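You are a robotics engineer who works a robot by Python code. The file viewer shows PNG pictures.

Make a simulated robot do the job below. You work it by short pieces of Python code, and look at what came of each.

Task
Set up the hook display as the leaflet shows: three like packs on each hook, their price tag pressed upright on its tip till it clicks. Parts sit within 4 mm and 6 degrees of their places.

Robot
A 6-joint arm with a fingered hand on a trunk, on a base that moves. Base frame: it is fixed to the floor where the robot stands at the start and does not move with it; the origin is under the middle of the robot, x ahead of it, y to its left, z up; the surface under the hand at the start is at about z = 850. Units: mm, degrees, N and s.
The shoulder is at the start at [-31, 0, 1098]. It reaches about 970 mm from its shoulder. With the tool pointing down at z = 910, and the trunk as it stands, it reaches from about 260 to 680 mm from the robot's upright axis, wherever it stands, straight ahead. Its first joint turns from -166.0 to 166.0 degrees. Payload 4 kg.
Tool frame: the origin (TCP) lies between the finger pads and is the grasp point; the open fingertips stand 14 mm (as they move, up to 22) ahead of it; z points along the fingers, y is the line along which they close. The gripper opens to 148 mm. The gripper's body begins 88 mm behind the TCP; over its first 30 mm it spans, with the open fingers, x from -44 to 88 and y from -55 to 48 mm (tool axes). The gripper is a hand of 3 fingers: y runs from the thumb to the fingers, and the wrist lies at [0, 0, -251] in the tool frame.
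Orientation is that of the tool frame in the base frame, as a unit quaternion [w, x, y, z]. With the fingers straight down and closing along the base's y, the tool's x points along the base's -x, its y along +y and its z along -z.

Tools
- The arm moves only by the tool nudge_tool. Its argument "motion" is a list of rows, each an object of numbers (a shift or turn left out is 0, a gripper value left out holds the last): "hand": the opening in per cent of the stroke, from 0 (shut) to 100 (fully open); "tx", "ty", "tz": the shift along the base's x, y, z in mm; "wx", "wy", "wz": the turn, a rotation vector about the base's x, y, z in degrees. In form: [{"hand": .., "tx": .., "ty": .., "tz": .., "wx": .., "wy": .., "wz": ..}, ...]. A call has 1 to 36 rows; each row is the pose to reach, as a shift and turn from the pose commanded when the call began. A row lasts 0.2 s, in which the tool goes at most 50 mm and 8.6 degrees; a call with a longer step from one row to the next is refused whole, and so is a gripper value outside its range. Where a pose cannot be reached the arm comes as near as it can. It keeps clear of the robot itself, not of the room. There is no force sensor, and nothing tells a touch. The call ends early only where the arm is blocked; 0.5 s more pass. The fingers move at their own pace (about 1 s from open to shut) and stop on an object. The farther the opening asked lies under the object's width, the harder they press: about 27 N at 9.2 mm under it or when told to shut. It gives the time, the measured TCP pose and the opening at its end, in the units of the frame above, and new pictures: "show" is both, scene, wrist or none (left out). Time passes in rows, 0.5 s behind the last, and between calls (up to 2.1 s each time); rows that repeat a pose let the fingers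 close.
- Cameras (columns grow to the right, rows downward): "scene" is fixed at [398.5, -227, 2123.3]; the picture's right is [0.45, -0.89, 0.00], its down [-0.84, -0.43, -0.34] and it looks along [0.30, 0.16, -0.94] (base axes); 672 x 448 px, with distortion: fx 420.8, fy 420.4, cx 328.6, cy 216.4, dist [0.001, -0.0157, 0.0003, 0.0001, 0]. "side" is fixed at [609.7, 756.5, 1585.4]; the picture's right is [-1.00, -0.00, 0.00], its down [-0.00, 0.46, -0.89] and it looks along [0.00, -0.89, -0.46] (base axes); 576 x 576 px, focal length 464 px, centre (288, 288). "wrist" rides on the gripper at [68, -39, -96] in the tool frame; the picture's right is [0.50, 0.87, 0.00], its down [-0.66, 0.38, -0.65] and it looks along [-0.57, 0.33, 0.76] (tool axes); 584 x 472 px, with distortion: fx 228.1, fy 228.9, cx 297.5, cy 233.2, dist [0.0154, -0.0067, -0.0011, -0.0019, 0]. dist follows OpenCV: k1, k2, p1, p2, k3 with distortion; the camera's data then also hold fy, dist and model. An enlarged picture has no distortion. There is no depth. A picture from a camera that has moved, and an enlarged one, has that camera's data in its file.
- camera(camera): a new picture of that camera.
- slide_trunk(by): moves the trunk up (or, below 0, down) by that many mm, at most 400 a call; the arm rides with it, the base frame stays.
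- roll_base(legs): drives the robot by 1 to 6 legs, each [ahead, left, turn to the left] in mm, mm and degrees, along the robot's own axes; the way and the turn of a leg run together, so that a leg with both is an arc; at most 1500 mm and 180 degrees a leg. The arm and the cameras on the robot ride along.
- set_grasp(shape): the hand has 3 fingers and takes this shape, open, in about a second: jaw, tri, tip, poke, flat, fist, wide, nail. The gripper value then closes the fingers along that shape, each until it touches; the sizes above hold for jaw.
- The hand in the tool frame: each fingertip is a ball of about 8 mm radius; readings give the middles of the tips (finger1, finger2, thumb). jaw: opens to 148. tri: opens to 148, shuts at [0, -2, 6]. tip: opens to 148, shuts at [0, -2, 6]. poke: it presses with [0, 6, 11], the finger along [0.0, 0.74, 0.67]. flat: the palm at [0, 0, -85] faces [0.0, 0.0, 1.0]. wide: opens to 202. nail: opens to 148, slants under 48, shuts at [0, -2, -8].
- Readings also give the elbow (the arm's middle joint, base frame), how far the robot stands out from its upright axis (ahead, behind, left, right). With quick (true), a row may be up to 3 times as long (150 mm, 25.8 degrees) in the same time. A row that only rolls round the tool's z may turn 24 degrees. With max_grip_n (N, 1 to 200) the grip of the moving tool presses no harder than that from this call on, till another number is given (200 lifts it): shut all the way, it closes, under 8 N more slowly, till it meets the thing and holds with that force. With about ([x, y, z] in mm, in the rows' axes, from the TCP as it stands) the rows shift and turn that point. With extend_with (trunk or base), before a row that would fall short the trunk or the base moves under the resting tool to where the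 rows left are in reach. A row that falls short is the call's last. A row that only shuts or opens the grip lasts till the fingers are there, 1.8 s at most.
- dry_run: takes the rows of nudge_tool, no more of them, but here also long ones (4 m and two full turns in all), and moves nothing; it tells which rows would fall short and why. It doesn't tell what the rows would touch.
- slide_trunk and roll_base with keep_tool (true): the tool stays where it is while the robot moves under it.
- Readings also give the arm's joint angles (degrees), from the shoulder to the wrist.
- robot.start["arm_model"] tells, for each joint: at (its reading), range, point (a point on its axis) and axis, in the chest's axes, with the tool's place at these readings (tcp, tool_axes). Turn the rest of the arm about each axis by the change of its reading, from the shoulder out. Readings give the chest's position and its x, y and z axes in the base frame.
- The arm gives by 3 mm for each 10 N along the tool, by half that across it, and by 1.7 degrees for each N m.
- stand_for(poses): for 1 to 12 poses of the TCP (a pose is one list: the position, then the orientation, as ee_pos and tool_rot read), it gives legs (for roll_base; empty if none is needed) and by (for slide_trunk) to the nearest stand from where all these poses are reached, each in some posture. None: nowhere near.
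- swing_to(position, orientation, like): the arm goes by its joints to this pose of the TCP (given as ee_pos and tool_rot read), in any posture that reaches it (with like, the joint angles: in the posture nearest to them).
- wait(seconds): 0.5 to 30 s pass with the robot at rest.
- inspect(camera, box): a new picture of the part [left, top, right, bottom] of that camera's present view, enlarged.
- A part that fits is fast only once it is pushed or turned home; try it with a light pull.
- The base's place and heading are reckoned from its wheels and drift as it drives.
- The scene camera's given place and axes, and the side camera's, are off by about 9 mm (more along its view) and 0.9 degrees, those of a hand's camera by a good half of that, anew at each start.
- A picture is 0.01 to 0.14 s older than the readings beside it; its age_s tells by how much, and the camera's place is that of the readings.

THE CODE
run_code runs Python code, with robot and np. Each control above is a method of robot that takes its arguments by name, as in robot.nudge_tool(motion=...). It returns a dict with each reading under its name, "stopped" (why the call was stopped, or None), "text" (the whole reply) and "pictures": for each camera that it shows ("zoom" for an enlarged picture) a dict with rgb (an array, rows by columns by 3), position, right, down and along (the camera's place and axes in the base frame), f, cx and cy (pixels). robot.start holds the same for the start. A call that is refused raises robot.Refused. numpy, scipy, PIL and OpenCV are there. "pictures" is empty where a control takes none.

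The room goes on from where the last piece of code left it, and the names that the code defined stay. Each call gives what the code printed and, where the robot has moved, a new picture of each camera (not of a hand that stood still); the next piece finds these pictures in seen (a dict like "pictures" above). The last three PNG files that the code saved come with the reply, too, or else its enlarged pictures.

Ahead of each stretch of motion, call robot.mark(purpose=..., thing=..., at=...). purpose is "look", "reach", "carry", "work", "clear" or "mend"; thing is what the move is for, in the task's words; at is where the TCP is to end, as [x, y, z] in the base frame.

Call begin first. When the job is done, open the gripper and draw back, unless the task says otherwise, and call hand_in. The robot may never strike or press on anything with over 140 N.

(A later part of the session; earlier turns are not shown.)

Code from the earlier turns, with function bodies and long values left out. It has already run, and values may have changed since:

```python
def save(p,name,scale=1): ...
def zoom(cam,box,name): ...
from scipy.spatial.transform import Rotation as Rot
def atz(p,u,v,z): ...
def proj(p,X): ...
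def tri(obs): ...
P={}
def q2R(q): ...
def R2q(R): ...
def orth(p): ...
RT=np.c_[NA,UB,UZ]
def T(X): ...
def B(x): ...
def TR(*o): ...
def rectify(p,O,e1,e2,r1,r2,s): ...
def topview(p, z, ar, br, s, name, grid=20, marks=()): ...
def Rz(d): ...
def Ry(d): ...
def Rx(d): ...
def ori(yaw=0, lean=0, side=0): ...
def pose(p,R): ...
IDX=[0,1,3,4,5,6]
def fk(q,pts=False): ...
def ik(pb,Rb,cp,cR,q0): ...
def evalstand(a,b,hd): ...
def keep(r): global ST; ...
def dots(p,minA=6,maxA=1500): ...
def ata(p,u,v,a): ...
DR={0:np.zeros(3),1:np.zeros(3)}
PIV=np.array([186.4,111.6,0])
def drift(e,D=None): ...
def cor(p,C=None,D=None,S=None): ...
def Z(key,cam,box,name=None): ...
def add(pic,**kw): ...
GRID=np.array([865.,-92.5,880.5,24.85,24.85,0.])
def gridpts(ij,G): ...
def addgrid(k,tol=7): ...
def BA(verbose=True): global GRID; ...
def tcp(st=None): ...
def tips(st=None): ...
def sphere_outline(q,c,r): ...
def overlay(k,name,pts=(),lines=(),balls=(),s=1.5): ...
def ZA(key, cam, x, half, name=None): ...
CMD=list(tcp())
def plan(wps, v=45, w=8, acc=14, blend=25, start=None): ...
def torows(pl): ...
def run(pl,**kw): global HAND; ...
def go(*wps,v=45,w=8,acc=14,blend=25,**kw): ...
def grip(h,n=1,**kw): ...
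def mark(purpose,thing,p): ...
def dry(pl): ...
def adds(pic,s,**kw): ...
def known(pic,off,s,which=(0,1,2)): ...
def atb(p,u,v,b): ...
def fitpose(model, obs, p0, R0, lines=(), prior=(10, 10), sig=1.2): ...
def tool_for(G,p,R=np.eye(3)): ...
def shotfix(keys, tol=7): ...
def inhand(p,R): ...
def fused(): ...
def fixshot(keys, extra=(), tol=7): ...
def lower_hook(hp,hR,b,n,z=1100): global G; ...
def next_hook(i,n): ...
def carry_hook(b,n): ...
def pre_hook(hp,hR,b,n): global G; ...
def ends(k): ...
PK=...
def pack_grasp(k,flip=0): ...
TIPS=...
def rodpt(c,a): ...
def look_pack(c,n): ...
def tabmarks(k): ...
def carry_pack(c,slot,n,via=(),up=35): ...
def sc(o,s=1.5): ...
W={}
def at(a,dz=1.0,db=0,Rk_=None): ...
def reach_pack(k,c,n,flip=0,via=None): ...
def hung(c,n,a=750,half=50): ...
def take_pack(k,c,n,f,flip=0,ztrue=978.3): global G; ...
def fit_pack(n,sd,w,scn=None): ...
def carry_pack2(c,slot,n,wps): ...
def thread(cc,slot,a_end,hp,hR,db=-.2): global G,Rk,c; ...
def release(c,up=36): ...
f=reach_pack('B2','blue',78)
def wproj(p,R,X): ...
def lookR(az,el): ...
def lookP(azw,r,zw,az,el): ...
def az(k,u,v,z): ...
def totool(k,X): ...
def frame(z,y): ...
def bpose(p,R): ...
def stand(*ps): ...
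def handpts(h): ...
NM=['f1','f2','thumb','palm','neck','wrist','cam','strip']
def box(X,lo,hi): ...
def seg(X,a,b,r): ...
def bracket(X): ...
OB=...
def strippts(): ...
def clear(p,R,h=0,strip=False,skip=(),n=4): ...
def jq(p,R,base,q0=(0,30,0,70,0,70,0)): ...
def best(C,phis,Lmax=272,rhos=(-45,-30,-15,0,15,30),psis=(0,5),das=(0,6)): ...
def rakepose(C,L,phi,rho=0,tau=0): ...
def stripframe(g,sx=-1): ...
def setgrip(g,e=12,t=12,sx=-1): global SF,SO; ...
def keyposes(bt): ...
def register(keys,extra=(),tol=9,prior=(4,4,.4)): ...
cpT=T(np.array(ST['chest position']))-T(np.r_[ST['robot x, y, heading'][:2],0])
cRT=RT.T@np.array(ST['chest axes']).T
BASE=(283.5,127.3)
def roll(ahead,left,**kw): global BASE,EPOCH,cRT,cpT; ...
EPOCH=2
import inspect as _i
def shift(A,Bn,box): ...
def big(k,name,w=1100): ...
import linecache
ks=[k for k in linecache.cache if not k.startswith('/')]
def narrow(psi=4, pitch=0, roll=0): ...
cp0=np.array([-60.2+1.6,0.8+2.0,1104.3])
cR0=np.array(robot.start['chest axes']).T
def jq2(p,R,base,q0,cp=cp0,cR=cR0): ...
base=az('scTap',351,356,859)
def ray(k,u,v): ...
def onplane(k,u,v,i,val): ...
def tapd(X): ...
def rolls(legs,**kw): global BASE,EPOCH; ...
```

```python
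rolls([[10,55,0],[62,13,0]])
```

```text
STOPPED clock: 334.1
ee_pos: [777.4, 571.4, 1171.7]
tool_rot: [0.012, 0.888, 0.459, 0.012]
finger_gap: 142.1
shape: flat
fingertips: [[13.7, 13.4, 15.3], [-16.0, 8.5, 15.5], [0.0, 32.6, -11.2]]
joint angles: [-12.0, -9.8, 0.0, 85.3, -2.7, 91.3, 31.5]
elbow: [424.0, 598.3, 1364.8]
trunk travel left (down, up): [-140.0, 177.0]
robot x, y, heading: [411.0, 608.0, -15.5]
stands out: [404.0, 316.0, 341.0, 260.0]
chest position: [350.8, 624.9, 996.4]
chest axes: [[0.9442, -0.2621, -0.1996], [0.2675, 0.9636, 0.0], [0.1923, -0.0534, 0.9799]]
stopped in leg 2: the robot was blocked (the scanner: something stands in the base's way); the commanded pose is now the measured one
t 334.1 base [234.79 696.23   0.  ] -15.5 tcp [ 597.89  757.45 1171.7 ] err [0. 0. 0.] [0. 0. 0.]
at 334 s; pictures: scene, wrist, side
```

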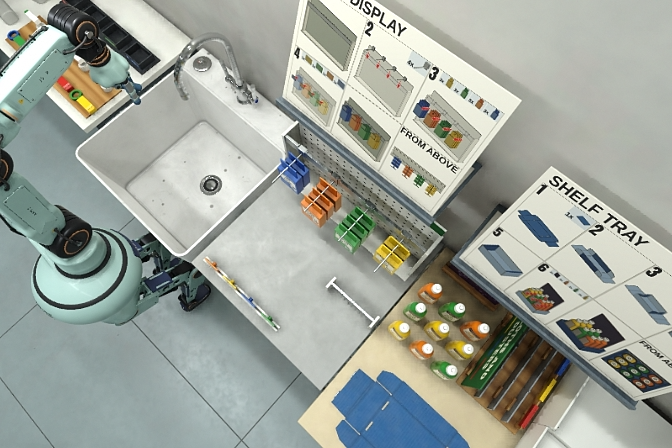

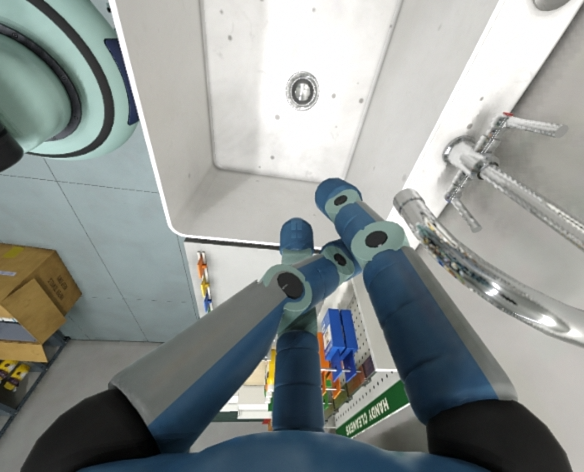

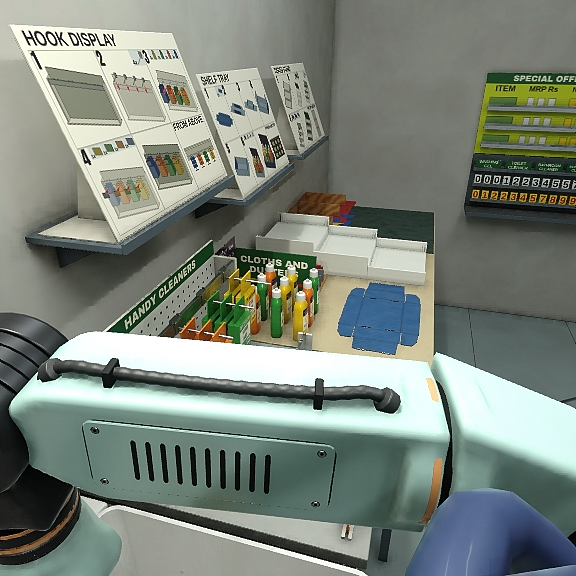

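```python
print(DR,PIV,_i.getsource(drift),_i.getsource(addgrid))
print('chest',T(np.array(ST['chest position'])),'shoulder',T(np.array(ST['chest position'])+30*np.array(ST['chest axes'][0])))
Z('w94','wrist',[0,0,584,472]);Z('w94a','wrist',[290,280,450,460])
post=[[806,385,850],[806,385,1113],[872,385,1113],[872,385,850]]
overlay('w94','a.png',lines=[post,[[383,-140,850],[383,407,850],[959,407,850]],[[903,705,860],[903,705,1125],[811,705,1217],[718,705,1125],[718,705,1060]],[[903,640,925],[903,627,1012]]],s=2)
overlay('w94a','b.png',lines=[post,[[864,383,1158],[864,-116,1158]]],pts=[TIPS[c] for c in TIPS],s=2)
ZA('sc94','scene',CMD[0],70);overlay('sc94','c.png',balls=[(x,9.5) for x in tips()])
```

```text
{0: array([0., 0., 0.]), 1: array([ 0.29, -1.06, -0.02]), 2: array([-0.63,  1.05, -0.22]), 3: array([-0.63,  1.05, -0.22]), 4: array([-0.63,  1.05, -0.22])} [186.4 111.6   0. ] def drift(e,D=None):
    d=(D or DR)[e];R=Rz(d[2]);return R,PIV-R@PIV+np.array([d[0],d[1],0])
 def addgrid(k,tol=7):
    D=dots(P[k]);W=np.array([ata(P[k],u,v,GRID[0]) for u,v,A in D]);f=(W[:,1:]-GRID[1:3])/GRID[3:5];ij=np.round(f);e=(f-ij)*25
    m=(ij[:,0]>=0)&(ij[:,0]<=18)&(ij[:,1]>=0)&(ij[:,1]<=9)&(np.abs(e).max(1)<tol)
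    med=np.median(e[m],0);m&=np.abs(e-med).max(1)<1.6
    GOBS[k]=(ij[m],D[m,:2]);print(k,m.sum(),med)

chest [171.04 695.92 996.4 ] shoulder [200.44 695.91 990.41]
at 334 s; pictures: a.png, b.png, c.png
```

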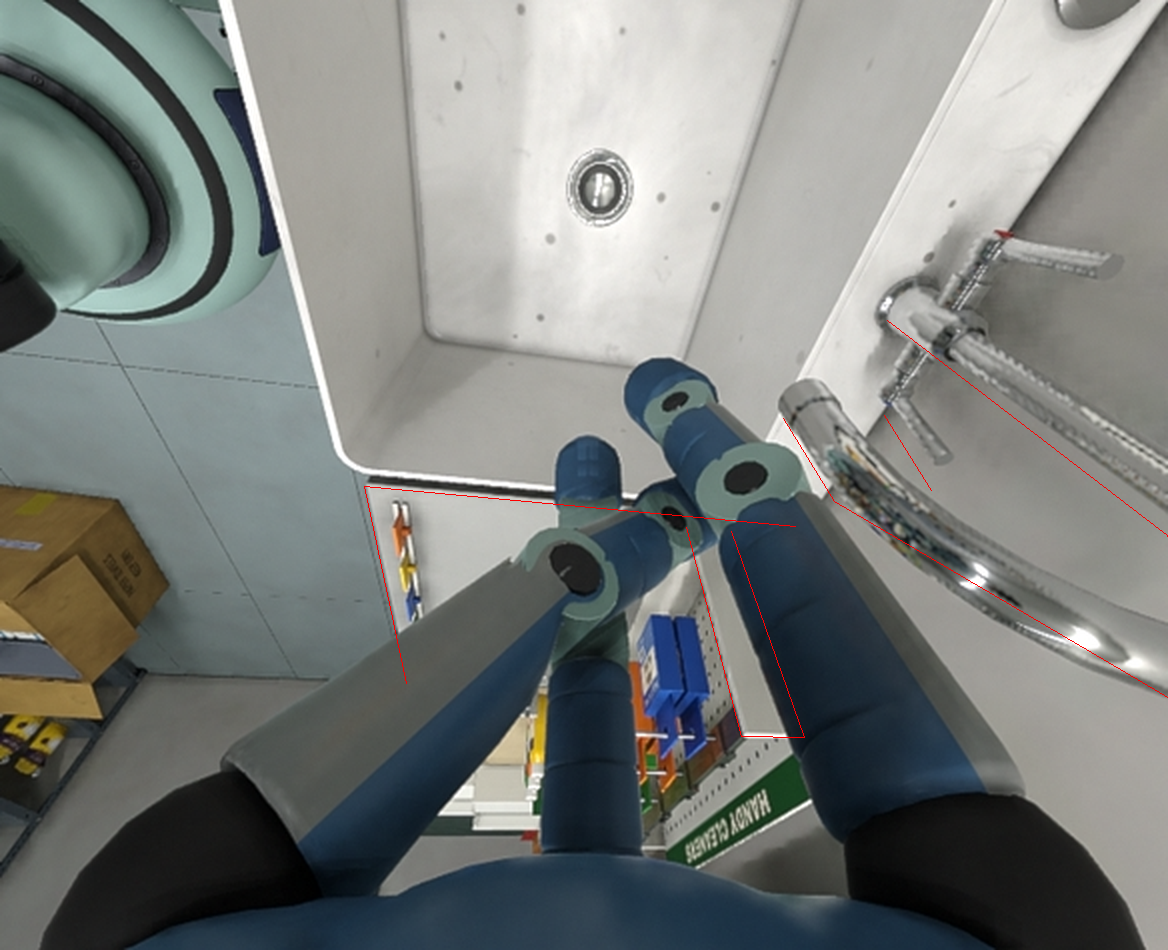

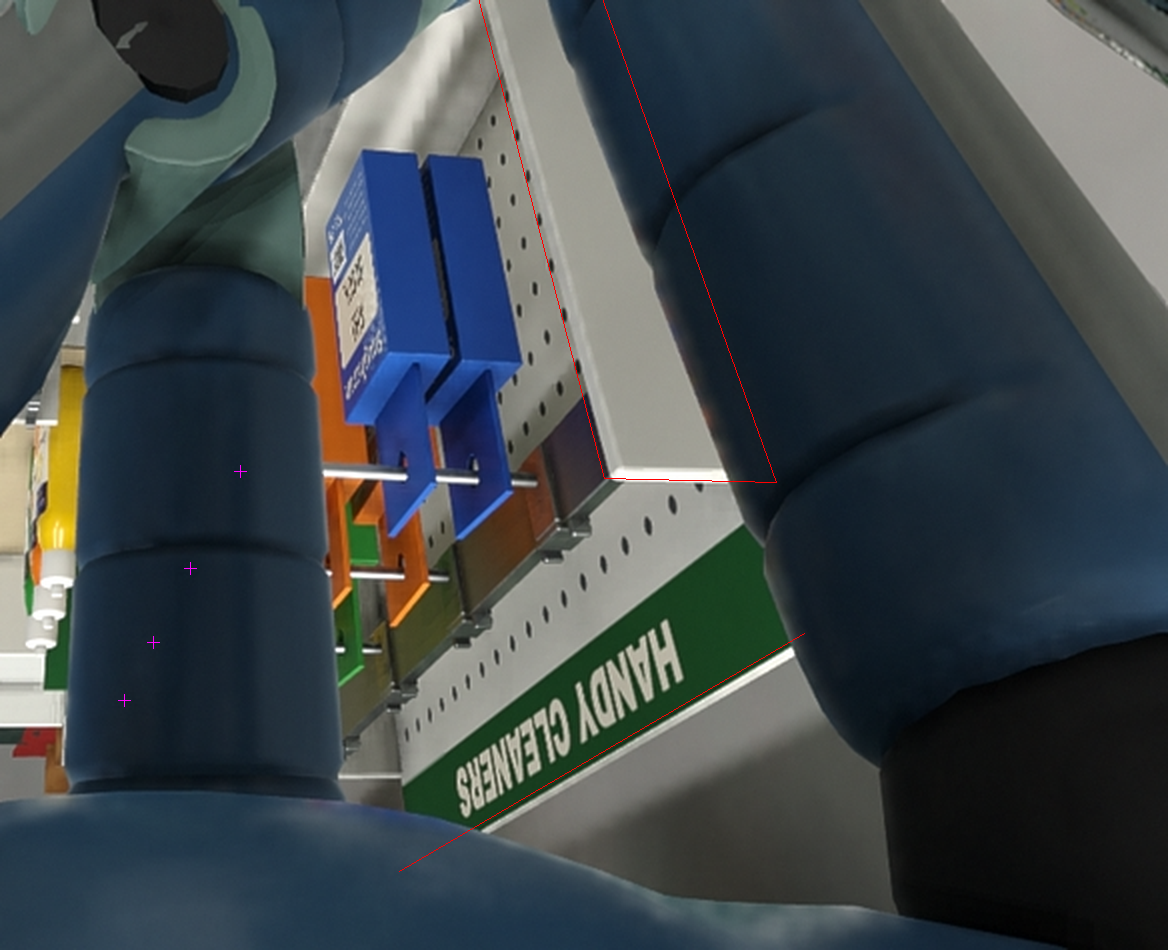

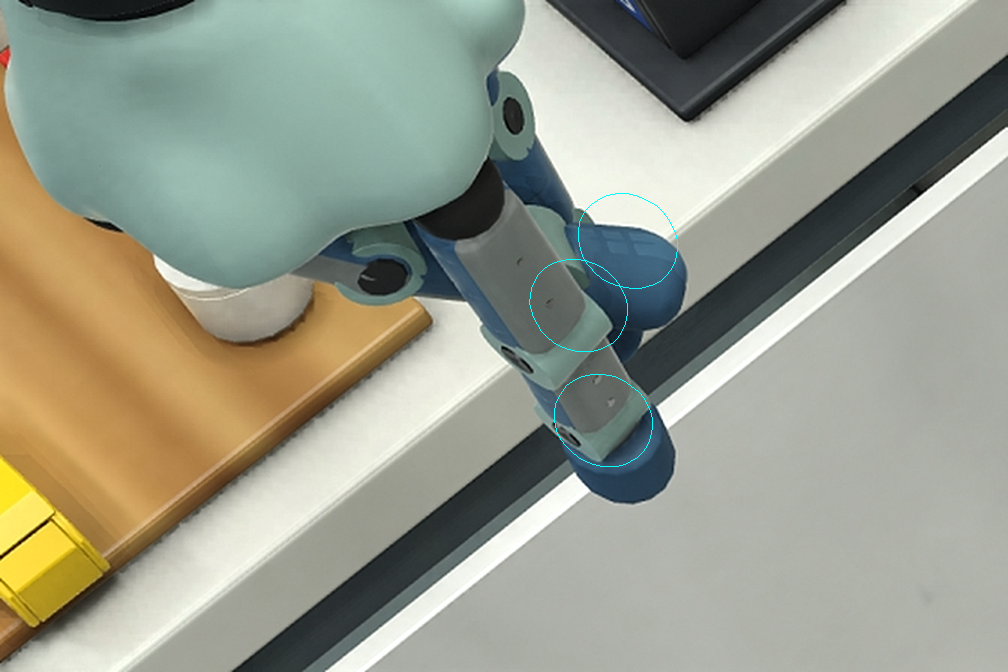

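```python
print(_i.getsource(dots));print(GRID)
Z('w94b','wrist',[345,295,425,425],'a.png');Z('w94c','wrist',[380,100,584,300],'b.png');Z('w94d','wrist',[170,220,270,320],'c.png')
D=dots(P['w94b']);print(len(D))
W=np.array([ata(P['w94b'],u,v,GRID[0]) for u,v,A in D]);f=(W[:,1:]-GRID[1:3])/GRID[3:5];print(np.round(np.c_[D[:,:2],f],2))
```

```text
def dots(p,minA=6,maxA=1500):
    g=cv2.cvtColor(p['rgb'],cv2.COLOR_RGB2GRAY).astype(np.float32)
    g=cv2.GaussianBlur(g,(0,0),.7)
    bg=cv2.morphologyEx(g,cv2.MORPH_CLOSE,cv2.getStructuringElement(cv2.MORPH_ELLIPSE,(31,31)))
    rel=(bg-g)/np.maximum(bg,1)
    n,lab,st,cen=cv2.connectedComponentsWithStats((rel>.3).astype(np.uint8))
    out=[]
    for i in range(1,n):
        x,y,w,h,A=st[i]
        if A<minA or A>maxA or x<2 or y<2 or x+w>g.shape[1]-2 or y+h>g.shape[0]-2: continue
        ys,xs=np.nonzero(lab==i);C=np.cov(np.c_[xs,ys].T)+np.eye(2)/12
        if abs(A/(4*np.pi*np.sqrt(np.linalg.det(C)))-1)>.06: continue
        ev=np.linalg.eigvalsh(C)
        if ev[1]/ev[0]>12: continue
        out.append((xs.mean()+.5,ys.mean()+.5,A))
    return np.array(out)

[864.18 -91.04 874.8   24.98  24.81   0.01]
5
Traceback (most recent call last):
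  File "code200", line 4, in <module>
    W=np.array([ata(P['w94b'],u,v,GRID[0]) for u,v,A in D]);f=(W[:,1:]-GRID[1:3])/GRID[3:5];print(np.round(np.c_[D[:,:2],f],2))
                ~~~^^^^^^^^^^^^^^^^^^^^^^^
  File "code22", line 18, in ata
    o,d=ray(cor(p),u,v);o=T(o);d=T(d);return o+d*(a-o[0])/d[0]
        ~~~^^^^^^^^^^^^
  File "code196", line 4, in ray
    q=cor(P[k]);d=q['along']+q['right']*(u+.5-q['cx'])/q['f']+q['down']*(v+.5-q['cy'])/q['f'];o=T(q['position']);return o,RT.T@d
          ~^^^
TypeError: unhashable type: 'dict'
at 334 s; pictures: a.png, b.png, c.png
```

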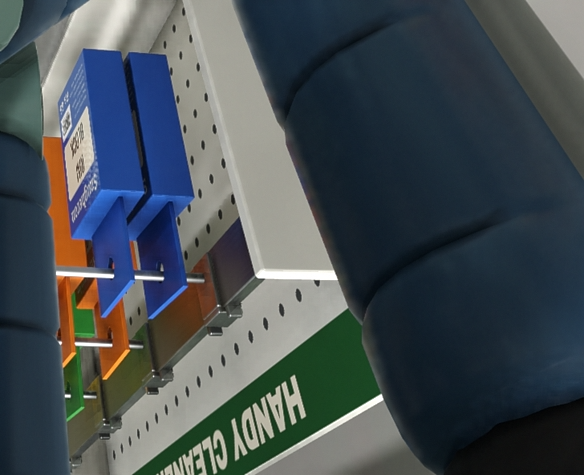

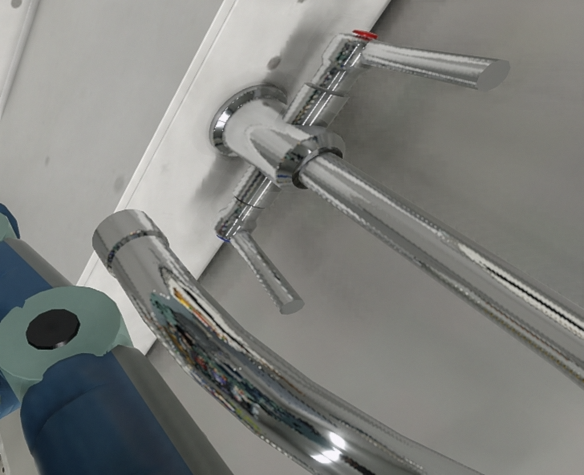

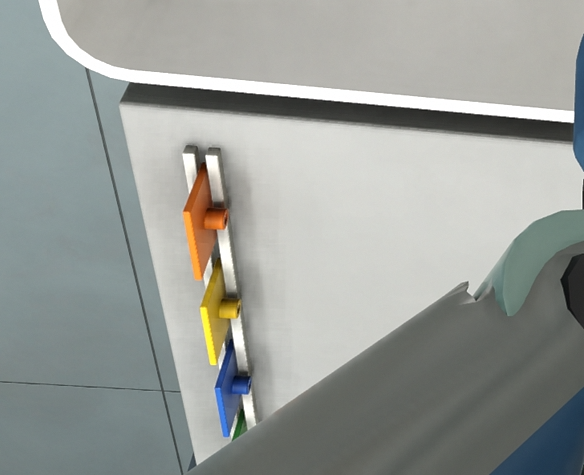

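```python
import ast
def finddef(name,first=False):
    out=[]
    for k in sorted([k for k in linecache.cache if k.startswith('code')],key=lambda s:int(s[4:])):
        s=''.join(linecache.cache[k][2])
        try: t=ast.parse(s)
        except Exception: continue
        for n in t.body:
            if isinstance(n,ast.FunctionDef) and n.name==name: out.append((k,ast.get_source_segment(s,n)))
    return out
for nm in ['ray','big','shift','narrow','onplane','seg','box']: print(nm,[k for k,_ in finddef(nm)])
rayT=ray
k,s=finddef('ray')[-2];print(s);exec(s)
def rayT(k,u,v):
    q=cor(P[k]);d=q['along']+q['right']*(u+.5-q['cx'])/q['f']+q['down']*(v+.5-q['cy'])/q['f'];return T(q['position']),RT.T@d
def onplane(k,u,v,i,val):
    o,d=rayT(k,u,v);return o+d*(val-o[i])/d[i]
Z('w94b','wrist',[335,300,415,425])
row=[(317,279),(298,295),(281,310),(265,324),(250,337),(236,349),(223,360),(210,371),(199,381),(188,391),(178,400)]
for u,v in row+[(175,15),(184,46),(194,79),(203,113),(213,149),(224,186),(235,225),(215,211),(197,233)]:
    pass
Z('w94b','wrist',[345,295,425,425])
for u,v in row+[(174,14),(183,46),(194,79),(203,113),(213,149),(224,186),(215,211),(197,233),(205,175),(195,138)]:
    x=onplane('w94b',u,v,0,GRID[0]);print(u,v,np.round((x[1:]-GRID[1:3])/GRID[3:5],2))
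```

```text
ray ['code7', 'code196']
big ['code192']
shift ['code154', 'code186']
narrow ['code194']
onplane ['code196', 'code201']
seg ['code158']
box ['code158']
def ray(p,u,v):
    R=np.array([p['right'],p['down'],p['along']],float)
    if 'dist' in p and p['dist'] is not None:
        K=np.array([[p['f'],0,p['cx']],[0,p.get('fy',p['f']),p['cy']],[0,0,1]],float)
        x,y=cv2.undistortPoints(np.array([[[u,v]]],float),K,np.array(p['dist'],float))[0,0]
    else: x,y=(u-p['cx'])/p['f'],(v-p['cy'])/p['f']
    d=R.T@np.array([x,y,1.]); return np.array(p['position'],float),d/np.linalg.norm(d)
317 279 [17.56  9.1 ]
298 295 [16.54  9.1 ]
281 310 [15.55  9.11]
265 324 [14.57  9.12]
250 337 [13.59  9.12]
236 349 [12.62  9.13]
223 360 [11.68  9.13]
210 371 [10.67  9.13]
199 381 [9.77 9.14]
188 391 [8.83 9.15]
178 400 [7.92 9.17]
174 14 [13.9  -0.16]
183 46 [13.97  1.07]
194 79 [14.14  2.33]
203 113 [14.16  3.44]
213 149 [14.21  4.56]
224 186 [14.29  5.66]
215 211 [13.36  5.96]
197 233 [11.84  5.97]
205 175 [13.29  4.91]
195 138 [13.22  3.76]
at 334 s; pictures: 738_zoom.png, 739_zoom.png
```

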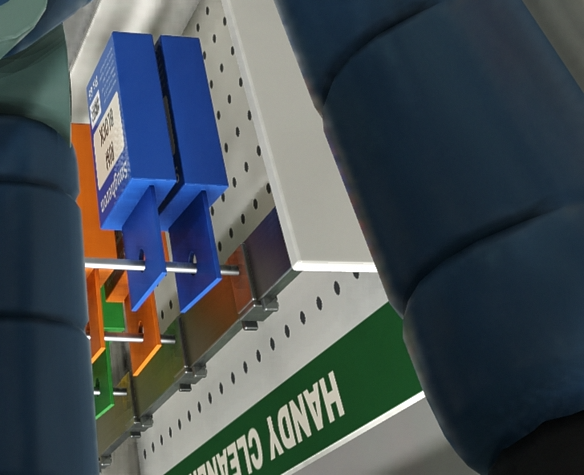

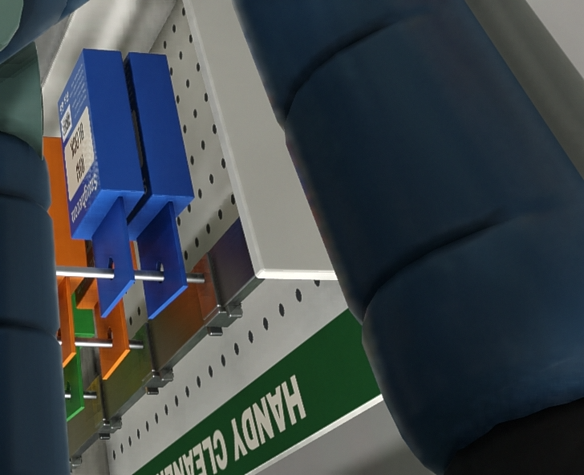

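```python
def armclear(q,base=None,n=3):
    cp=CP;p,R,pts=fk(q,True);pts=[cp+cRT@x for x in pts]
    sh,el,wr=pts[1],pts[2],pts[4]
    ax6=np.cross(wr-el,cRT@R[:,2]);ax6/=np.linalg.norm(ax6)
    S=[(*(sh+(el-sh)*t),52,0) for t in np.linspace(.3,1,8)]+[(*(el+(wr-el)*t),46-8*t,1) for t in np.linspace(0,.95,14)]
    u=np.cross(ax6,cRT@R[:,2]);w=cRT@R[:,2]
    for an in np.radians(np.arange(0,360,20)):
        for s in (-1,0,1): S.append((*(wr+ax6*s*34+(u*np.cos(an)+w*np.sin(an))*27),8,2))
    S=np.array(S);o=[]
    for k,f in OB.items():
        d=f(S[:,:3])-S[:,3];i=np.argmin(d);o.append((round(float(d[i]),1),k,['upper','fore','wrist'][int(S[i,4])]))
    return sorted(o)[:n]
def chest():
    global CP
    Rd,td=drift(EPOCH);CP=T(Rd@np.array(ST['chest position'])+td)
chest()
def chk(pl,step=2,hclear=True,q=None,**kw):
    q=np.array(ST['joint angles'],float) if q is None else q
    for i,(p,R,h) in enumerate(pl):
        q,e=ik(p,R,CP,cRT,q)
        if i%step==0 or i==len(pl)-1: print(i,np.round(p),np.round(q[IDX]).astype(int),round(e,1),armclear(q,n=2),hand_clear(p,R,h,**kw)[:2])
    return q
SHAPE='flat'
def handpts2(h,shape=None,box=True):
    shape=shape or SHAPE;S=[]
    def cap(a,b,ra,rb,n,nm):
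        for t in np.linspace(0,1,n): S.append((*(np.array(a)*(1-t)+np.array(b)*t),ra*(1-t)+rb*t,nm))
    rt=8+.73*h
    for i,an in enumerate((30,150,270)):
        e=np.array([np.cos(np.radians(an)),np.sin(np.radians(an)),0]);q=lambda r,z:e*r+[0,0,z]
        if shape=='flat':
            pp=[q(33,-88),q(28,-38),q(23,-8),q(18,15.4)] if i<2 else [q(33,-88),q(0,-50),q(-20,-28),q(-32.6,-11.2)]
        else: pp=[q(33,-88),q(44+.33*(rt-8),-39.5),q(25+.75*(rt-8),-13),q(rt,6)]
        cap(pp[0],pp[1],10,10,9,i);cap(pp[1],pp[2],10,9.5,6,i);cap(pp[2],pp[3],9.5,8.5,6,i)
    for z in (-90,-112,-134):
        for t in np.linspace(-1,1,13):
            for s in (-1,1): S.append((42*s,46*t,z,2,3));S.append((42*t,46*s,z,2,3))
    for x in np.linspace(-42,42,9):
        for y in np.linspace(-46,46,13): S.append((x,y,-90,2,3))
    cap([0,0,-150],[0,0,-205],36,38,5,4)
    for dx in (-1,0,1):
        for dy in (-1,0,1):
            for z in (-94,-112): S.append((70+dx*12,-39+dy*10,z,6,6))
    return np.array(S,float)
def hand_clear(p,R,h,skip=(),shape=None,extra=None):
    S=handpts2(h,shape)
    if extra is not None: S=np.r_[S,extra]
    X=p+S[:,:3]@R.T;o=[]
    for k,f in OB.items():
        if k in skip: continue
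        d=f(X)-S[:,3]
        for j in np.unique(S[:,4]):
            m=S[:,4]==j;o.append((round(float(d[m].min()),1),k,NM[int(j)]))
    return sorted(o)
wps=[(np.array([610,640,1172.]),ori(-95),100),(np.array([680,530,1165.]),ori(-70),100)]
pl=plan(wps,v=42,w=7.5,acc=10,blend=60);chk(pl)
```

```text
0 [ 599.  750. 1172.] [-10 -10  85  -2  92  29] 0.0 [(227.9, 'tap', 'wrist'), (327.9, 'wall', 'wrist')] [(82.9, 'tap', 'thumb'), (100.8, 'tap', 'f2')]
2 [ 603.  705. 1172.] [-2 -9 84  0 93 15] 0.0 [(226.2, 'tap', 'wrist'), (324.5, 'wall', 'wrist')] [(72.0, 'tap', 'thumb'), (85.6, 'tap', 'f1')]
4 [ 619.  631. 1171.] [11 -5 79  2 94 -8] 0.0 [(214.4, 'tap', 'wrist'), (273.8, 'shelf', 'wrist')] [(85.2, 'tap', 'thumb'), (86.7, 'tap', 'f1')]
6 [ 655.  569. 1167.] [ 20   4  69   4  96 -30] 0.0 [(202.7, 'shelf', 'wrist'), (212.9, 'tap', 'wrist')] [(105.7, 'tap', 'palm'), (107.8, 'tap', 'f1')]
8 [ 677.  535. 1165.] [ 23   9  61   5  98 -41] 0.0 [(163.4, 'shelf', 'wrist'), (205.1, 'bracket', 'wrist')] [(122.0, 'tap', 'palm'), (130.2, 'tap', 'f1')]
9 [ 680.  530. 1165.] [ 24  10  60   5  99 -42] 0.0 [(157.2, 'shelf', 'wrist'), (200.0, 'bracket', 'wrist')] [(125.1, 'tap', 'palm'), (134.3, 'tap', 'f1')]
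at 334 s; pictures: none, as the robot has not moved
```

```python
mark('reach','yellow pack behind the display',wps[-1][0])
HAND=100.
run(pl)
Z('w95','wrist',[0,0,584,472]);overlay('w95','a.png',lines=[post],pts=gridpts(np.array([(i,j) for i in range(19) for j in range(10)]),GRID) @ np.eye(3) if False else [T(x) for x in gridpts(np.array([(i,j) for i in range(19) for j in (0,5,9)]),GRID)],s=2)
```

```text
t 336.5 rows 10 tcp [ 679.82  529.59 1162.5 ] err [-0.18 -0.41 -2.5 ] [ 0.15  0.05 -0.1 ] gap 142.1 tips [[13.7, 13.4, 15.3], [-16.0, 8.5, 15.5], [0.0, 32.6, -11.2]] q [ 23.  10.   0.  61.   5.  98. -42.]
at 336 s; pictures: scene, wrist, side, a.png
```

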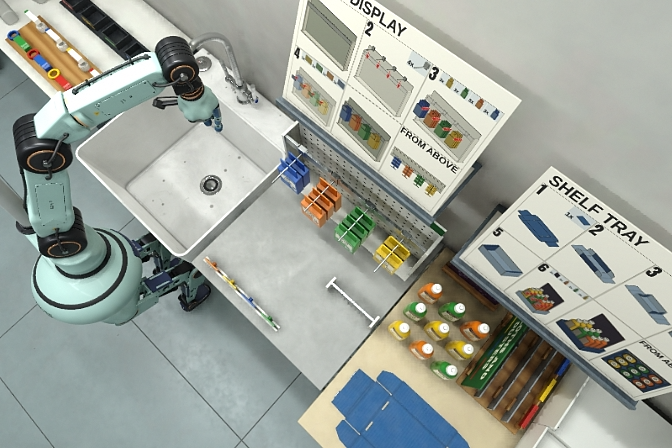

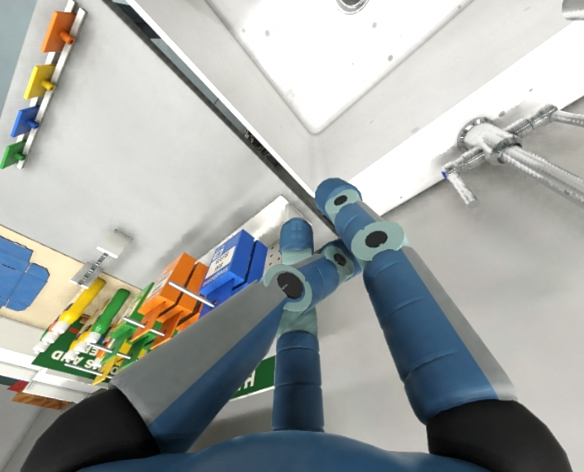

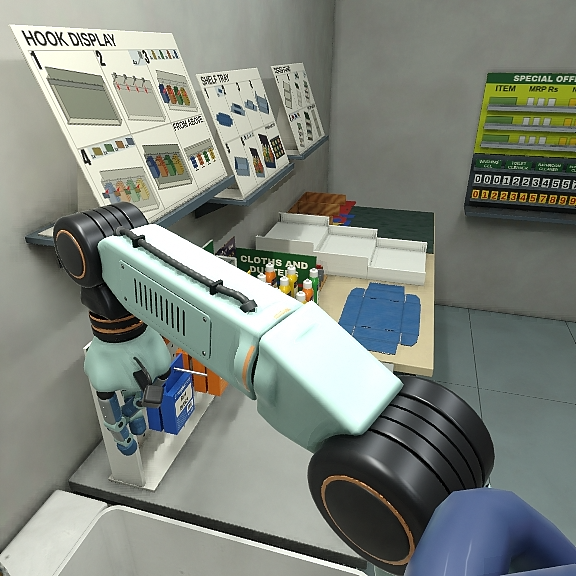

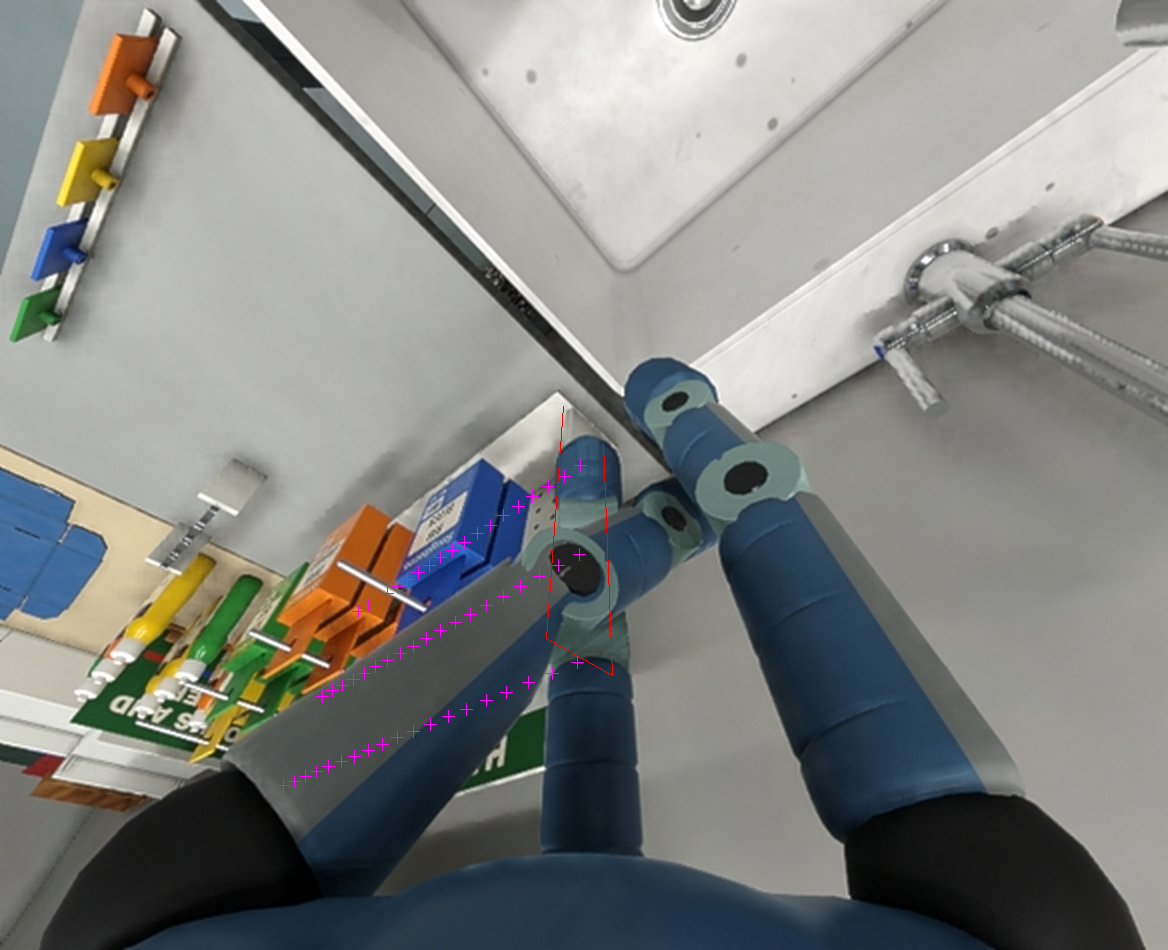

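```python
Z('w95a','wrist',[230,180,330,280]);overlay('w95a','a.png',pts=[T(x) for x in gridpts(np.array([(i,j) for i in range(13,19) for j in range(0,4)]),GRID)],lines=[post],s=2)
ZA('sd95','side',CMD[0]+[0,0,-5],45);overlay('sd95','b.png',balls=[(x,9.5) for x in tips()],s=1.5)
Z('w95b','wrist',[60,220,240,380]);overlay('w95b','c.png',pts=[TIPS[c] for c in TIPS],s=2)
```

```text
at 336 s; pictures: a.png, b.png, c.png
```

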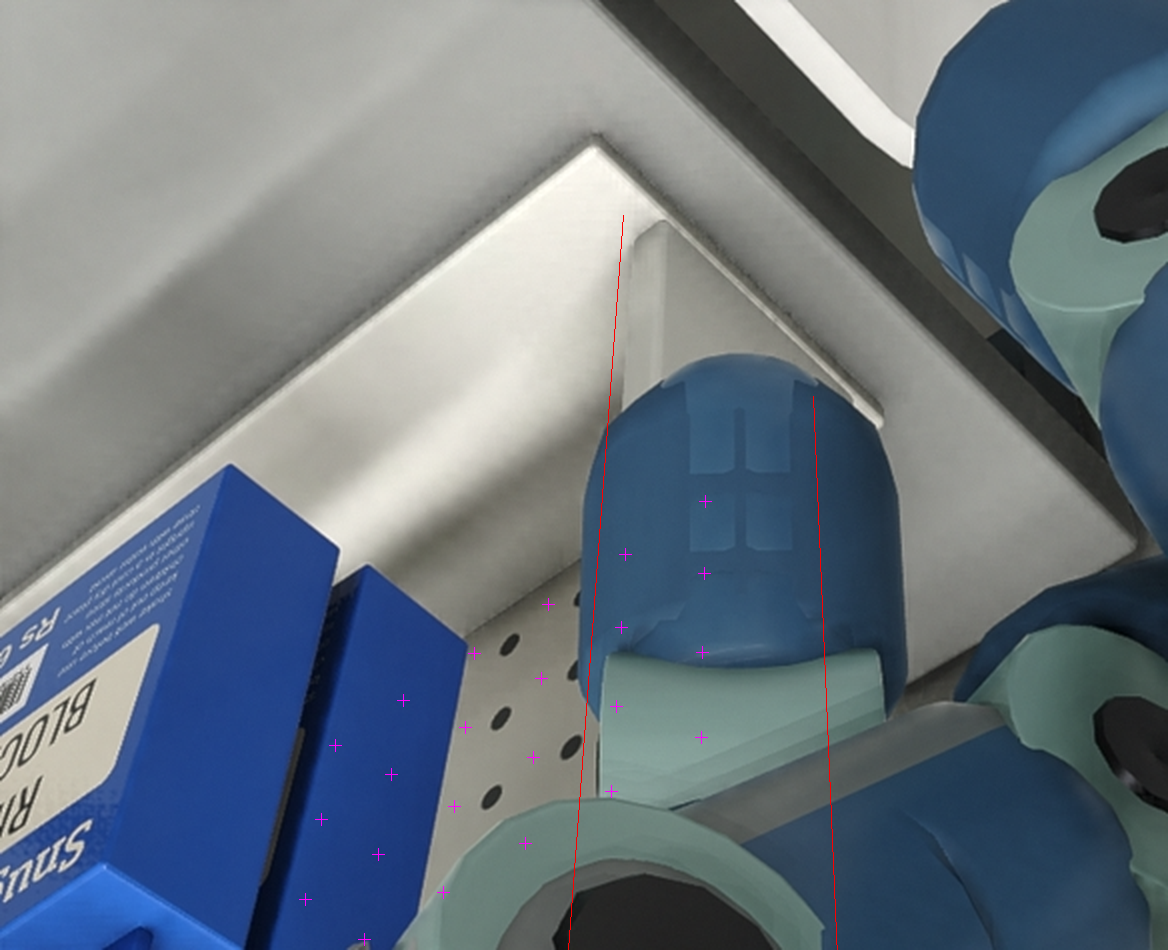

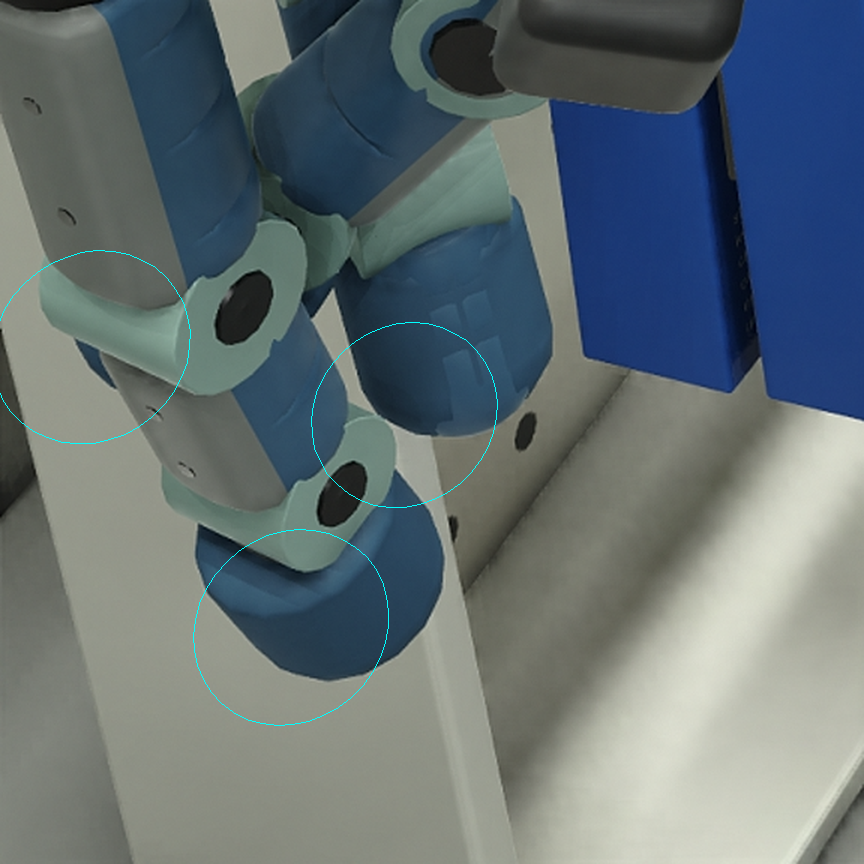

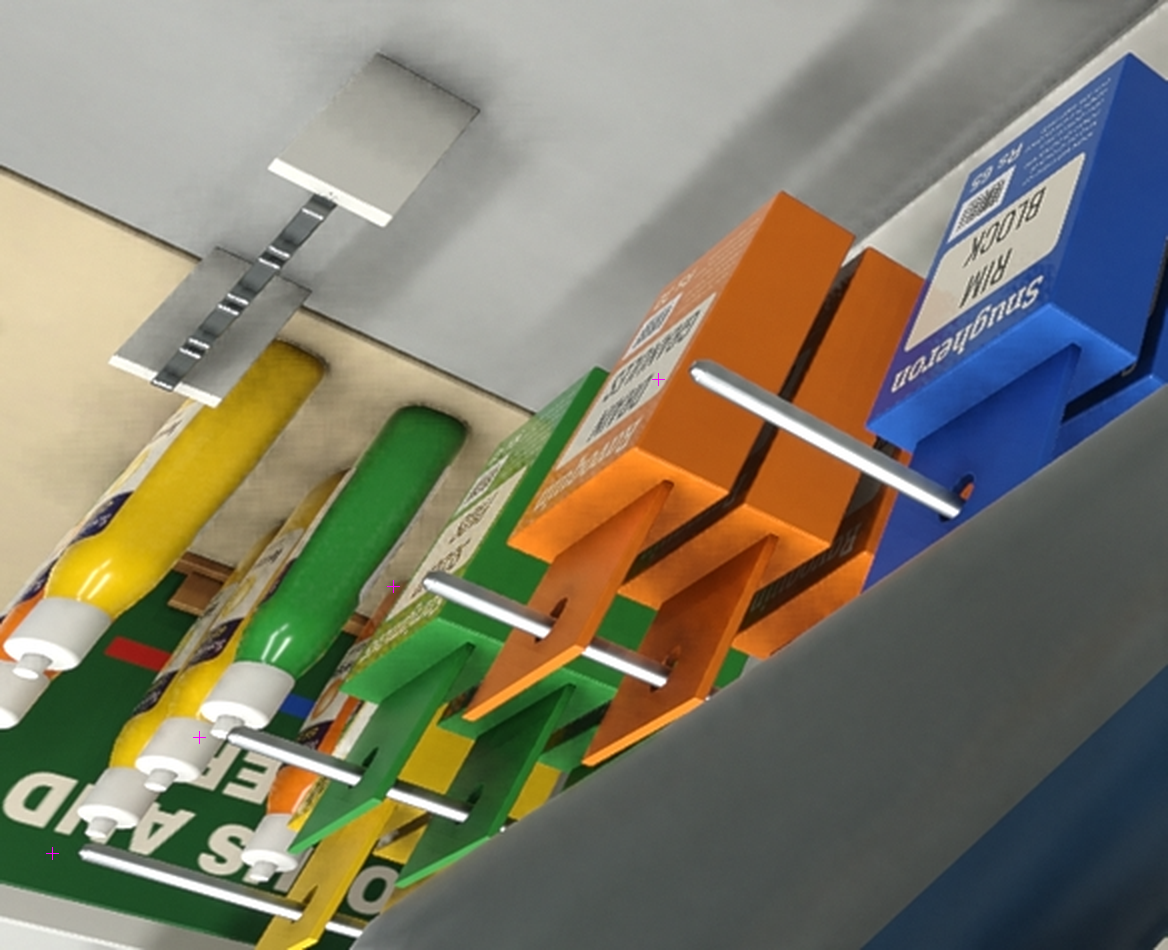

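```python
gp=lambda i,j:T(gridpts(np.array([(i,j)]),GRID)[0])
ex=[('w95a',u/2-.5,v/2-.5,gp(i,j)) for u,v,i,j in [(510,644,15,0),(501,718,15,1),(492,797,15,2),(572,747,16,2)]]
ex+=[('w95b',u/2-.5,v/2-.5,TIPS[c]) for c,(u,v) in dict(blue=(692,369),orange=(424,580),green=(226,733),yellow=(81,852)).items()]
ex+=[('w94b',u,v,gp(18-i,9)) for i,(u,v) in enumerate(row)]
register([],ex,prior=(10,10,1))
chest();p,R=tcp();print(p,np.degrees(Rot.from_matrix(R@CMD[1].T).as_rotvec()),CP)
overlay('sd95','a.png',balls=[(x,9.5) for x in tips()],s=1.2)
Z('w95c','wrist',[420,80,584,230],'b.png')
print('topR',TR(('scTap',393,296),('w94c',292,307)),'topL',TR(('scTap',251,181),('w94c',495,74)),'hubR',TR(('scTap',410,363),('w94c',222,238)),'spout',TR(('scTap',93,350),('w94c',120,232)))
```

```text
drift [ 1.91  3.74 -0.67] sd [1.65 2.39 0.16] shots [ 0.66 -5.84  0.01 -0.08 -0.03  0.06 -8.03  0.14 -0.08 -0.03  0.08  0.03] rms 2.050645904288359
[ 684.38  528.76 1162.5 ] [ 0.15  0.05 -0.54] [178.23 699.77 996.4 ]
topR (array([916.43, 646.71, 987.31]), array([3.58, 3.58])) topL (array([915.9 , 798.49, 987.99]), array([3.65, 3.65])) hubR (array([915.35, 647.41, 903.16]), array([2.07, 2.07])) spout (array([ 724.05,  721.7 , 1053.17]), array([5.04, 5.04]))
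at 336 s; pictures: a.png, b.png
```

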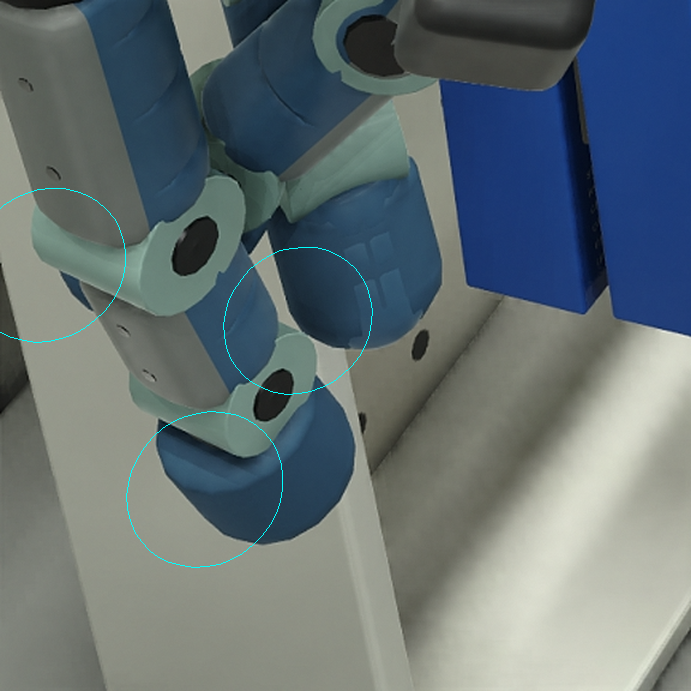

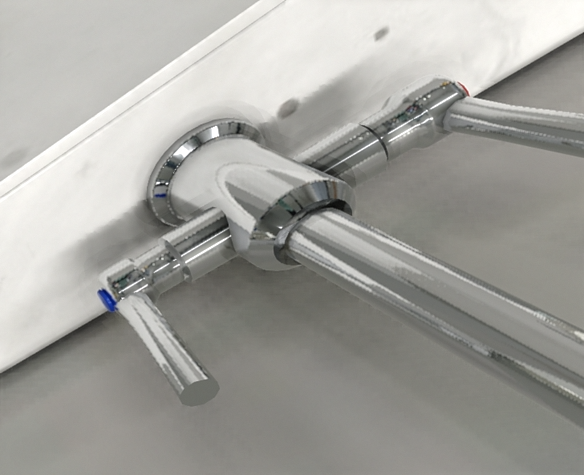

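```python
for i0 in (17,):
    DR[EPOCH]=DR[2].copy()
    ex2=ex[:8]+[('w94b',u,v,gp(i0-i,9)) for i,(u,v) in enumerate(row)]
    register([],ex2,prior=(10,10,1))
chest();p,R=tcp();print(p,np.degrees(Rot.from_matrix(R@CMD[1].T).as_rotvec()),CP)
overlay('sd95','a.png',balls=[(x,9.5) for x in tips()],s=1.2)
print('topR',TR(('scTap',393,296),('w94c',292,307),('w95c',199,390)),'topL',TR(('scTap',251,181),('w94c',495,74)),'hubR',TR(('scTap',410,363),('w94c',222,238),('w95c',106,299)),'spout',TR(('scTap',93,350),('w94c',120,232)))
overlay('w94b','b.png',pts=[gp(i,j) for i in range(19) for j in range(10)],lines=[post],s=2)
```

```text
drift [-5.3  -1.6  -0.62] sd [0.85 1.78 0.14] shots [ 0.   -0.23  0.21 -0.06  0.02 -0.   -0.1   0.1  -0.03 -0.02  0.02  0.03] rms 0.3094548991670398
[ 678.55  522.15 1162.5 ] [ 0.15  0.05 -0.5 ] [172.25 692.73 996.4 ]
topR (array([909.79, 638.12, 994.82]), array([0.61, 0.45, 1.  ])) topL (array([909.98, 789.07, 995.26]), array([0.12, 0.12])) hubR (array([908.37, 639.01, 912.06]), array([1.77, 1.23, 0.6 ])) spout (array([ 718.63,  713.14, 1061.43]), array([1.57, 1.57]))
at 336 s; pictures: a.png, b.png
```

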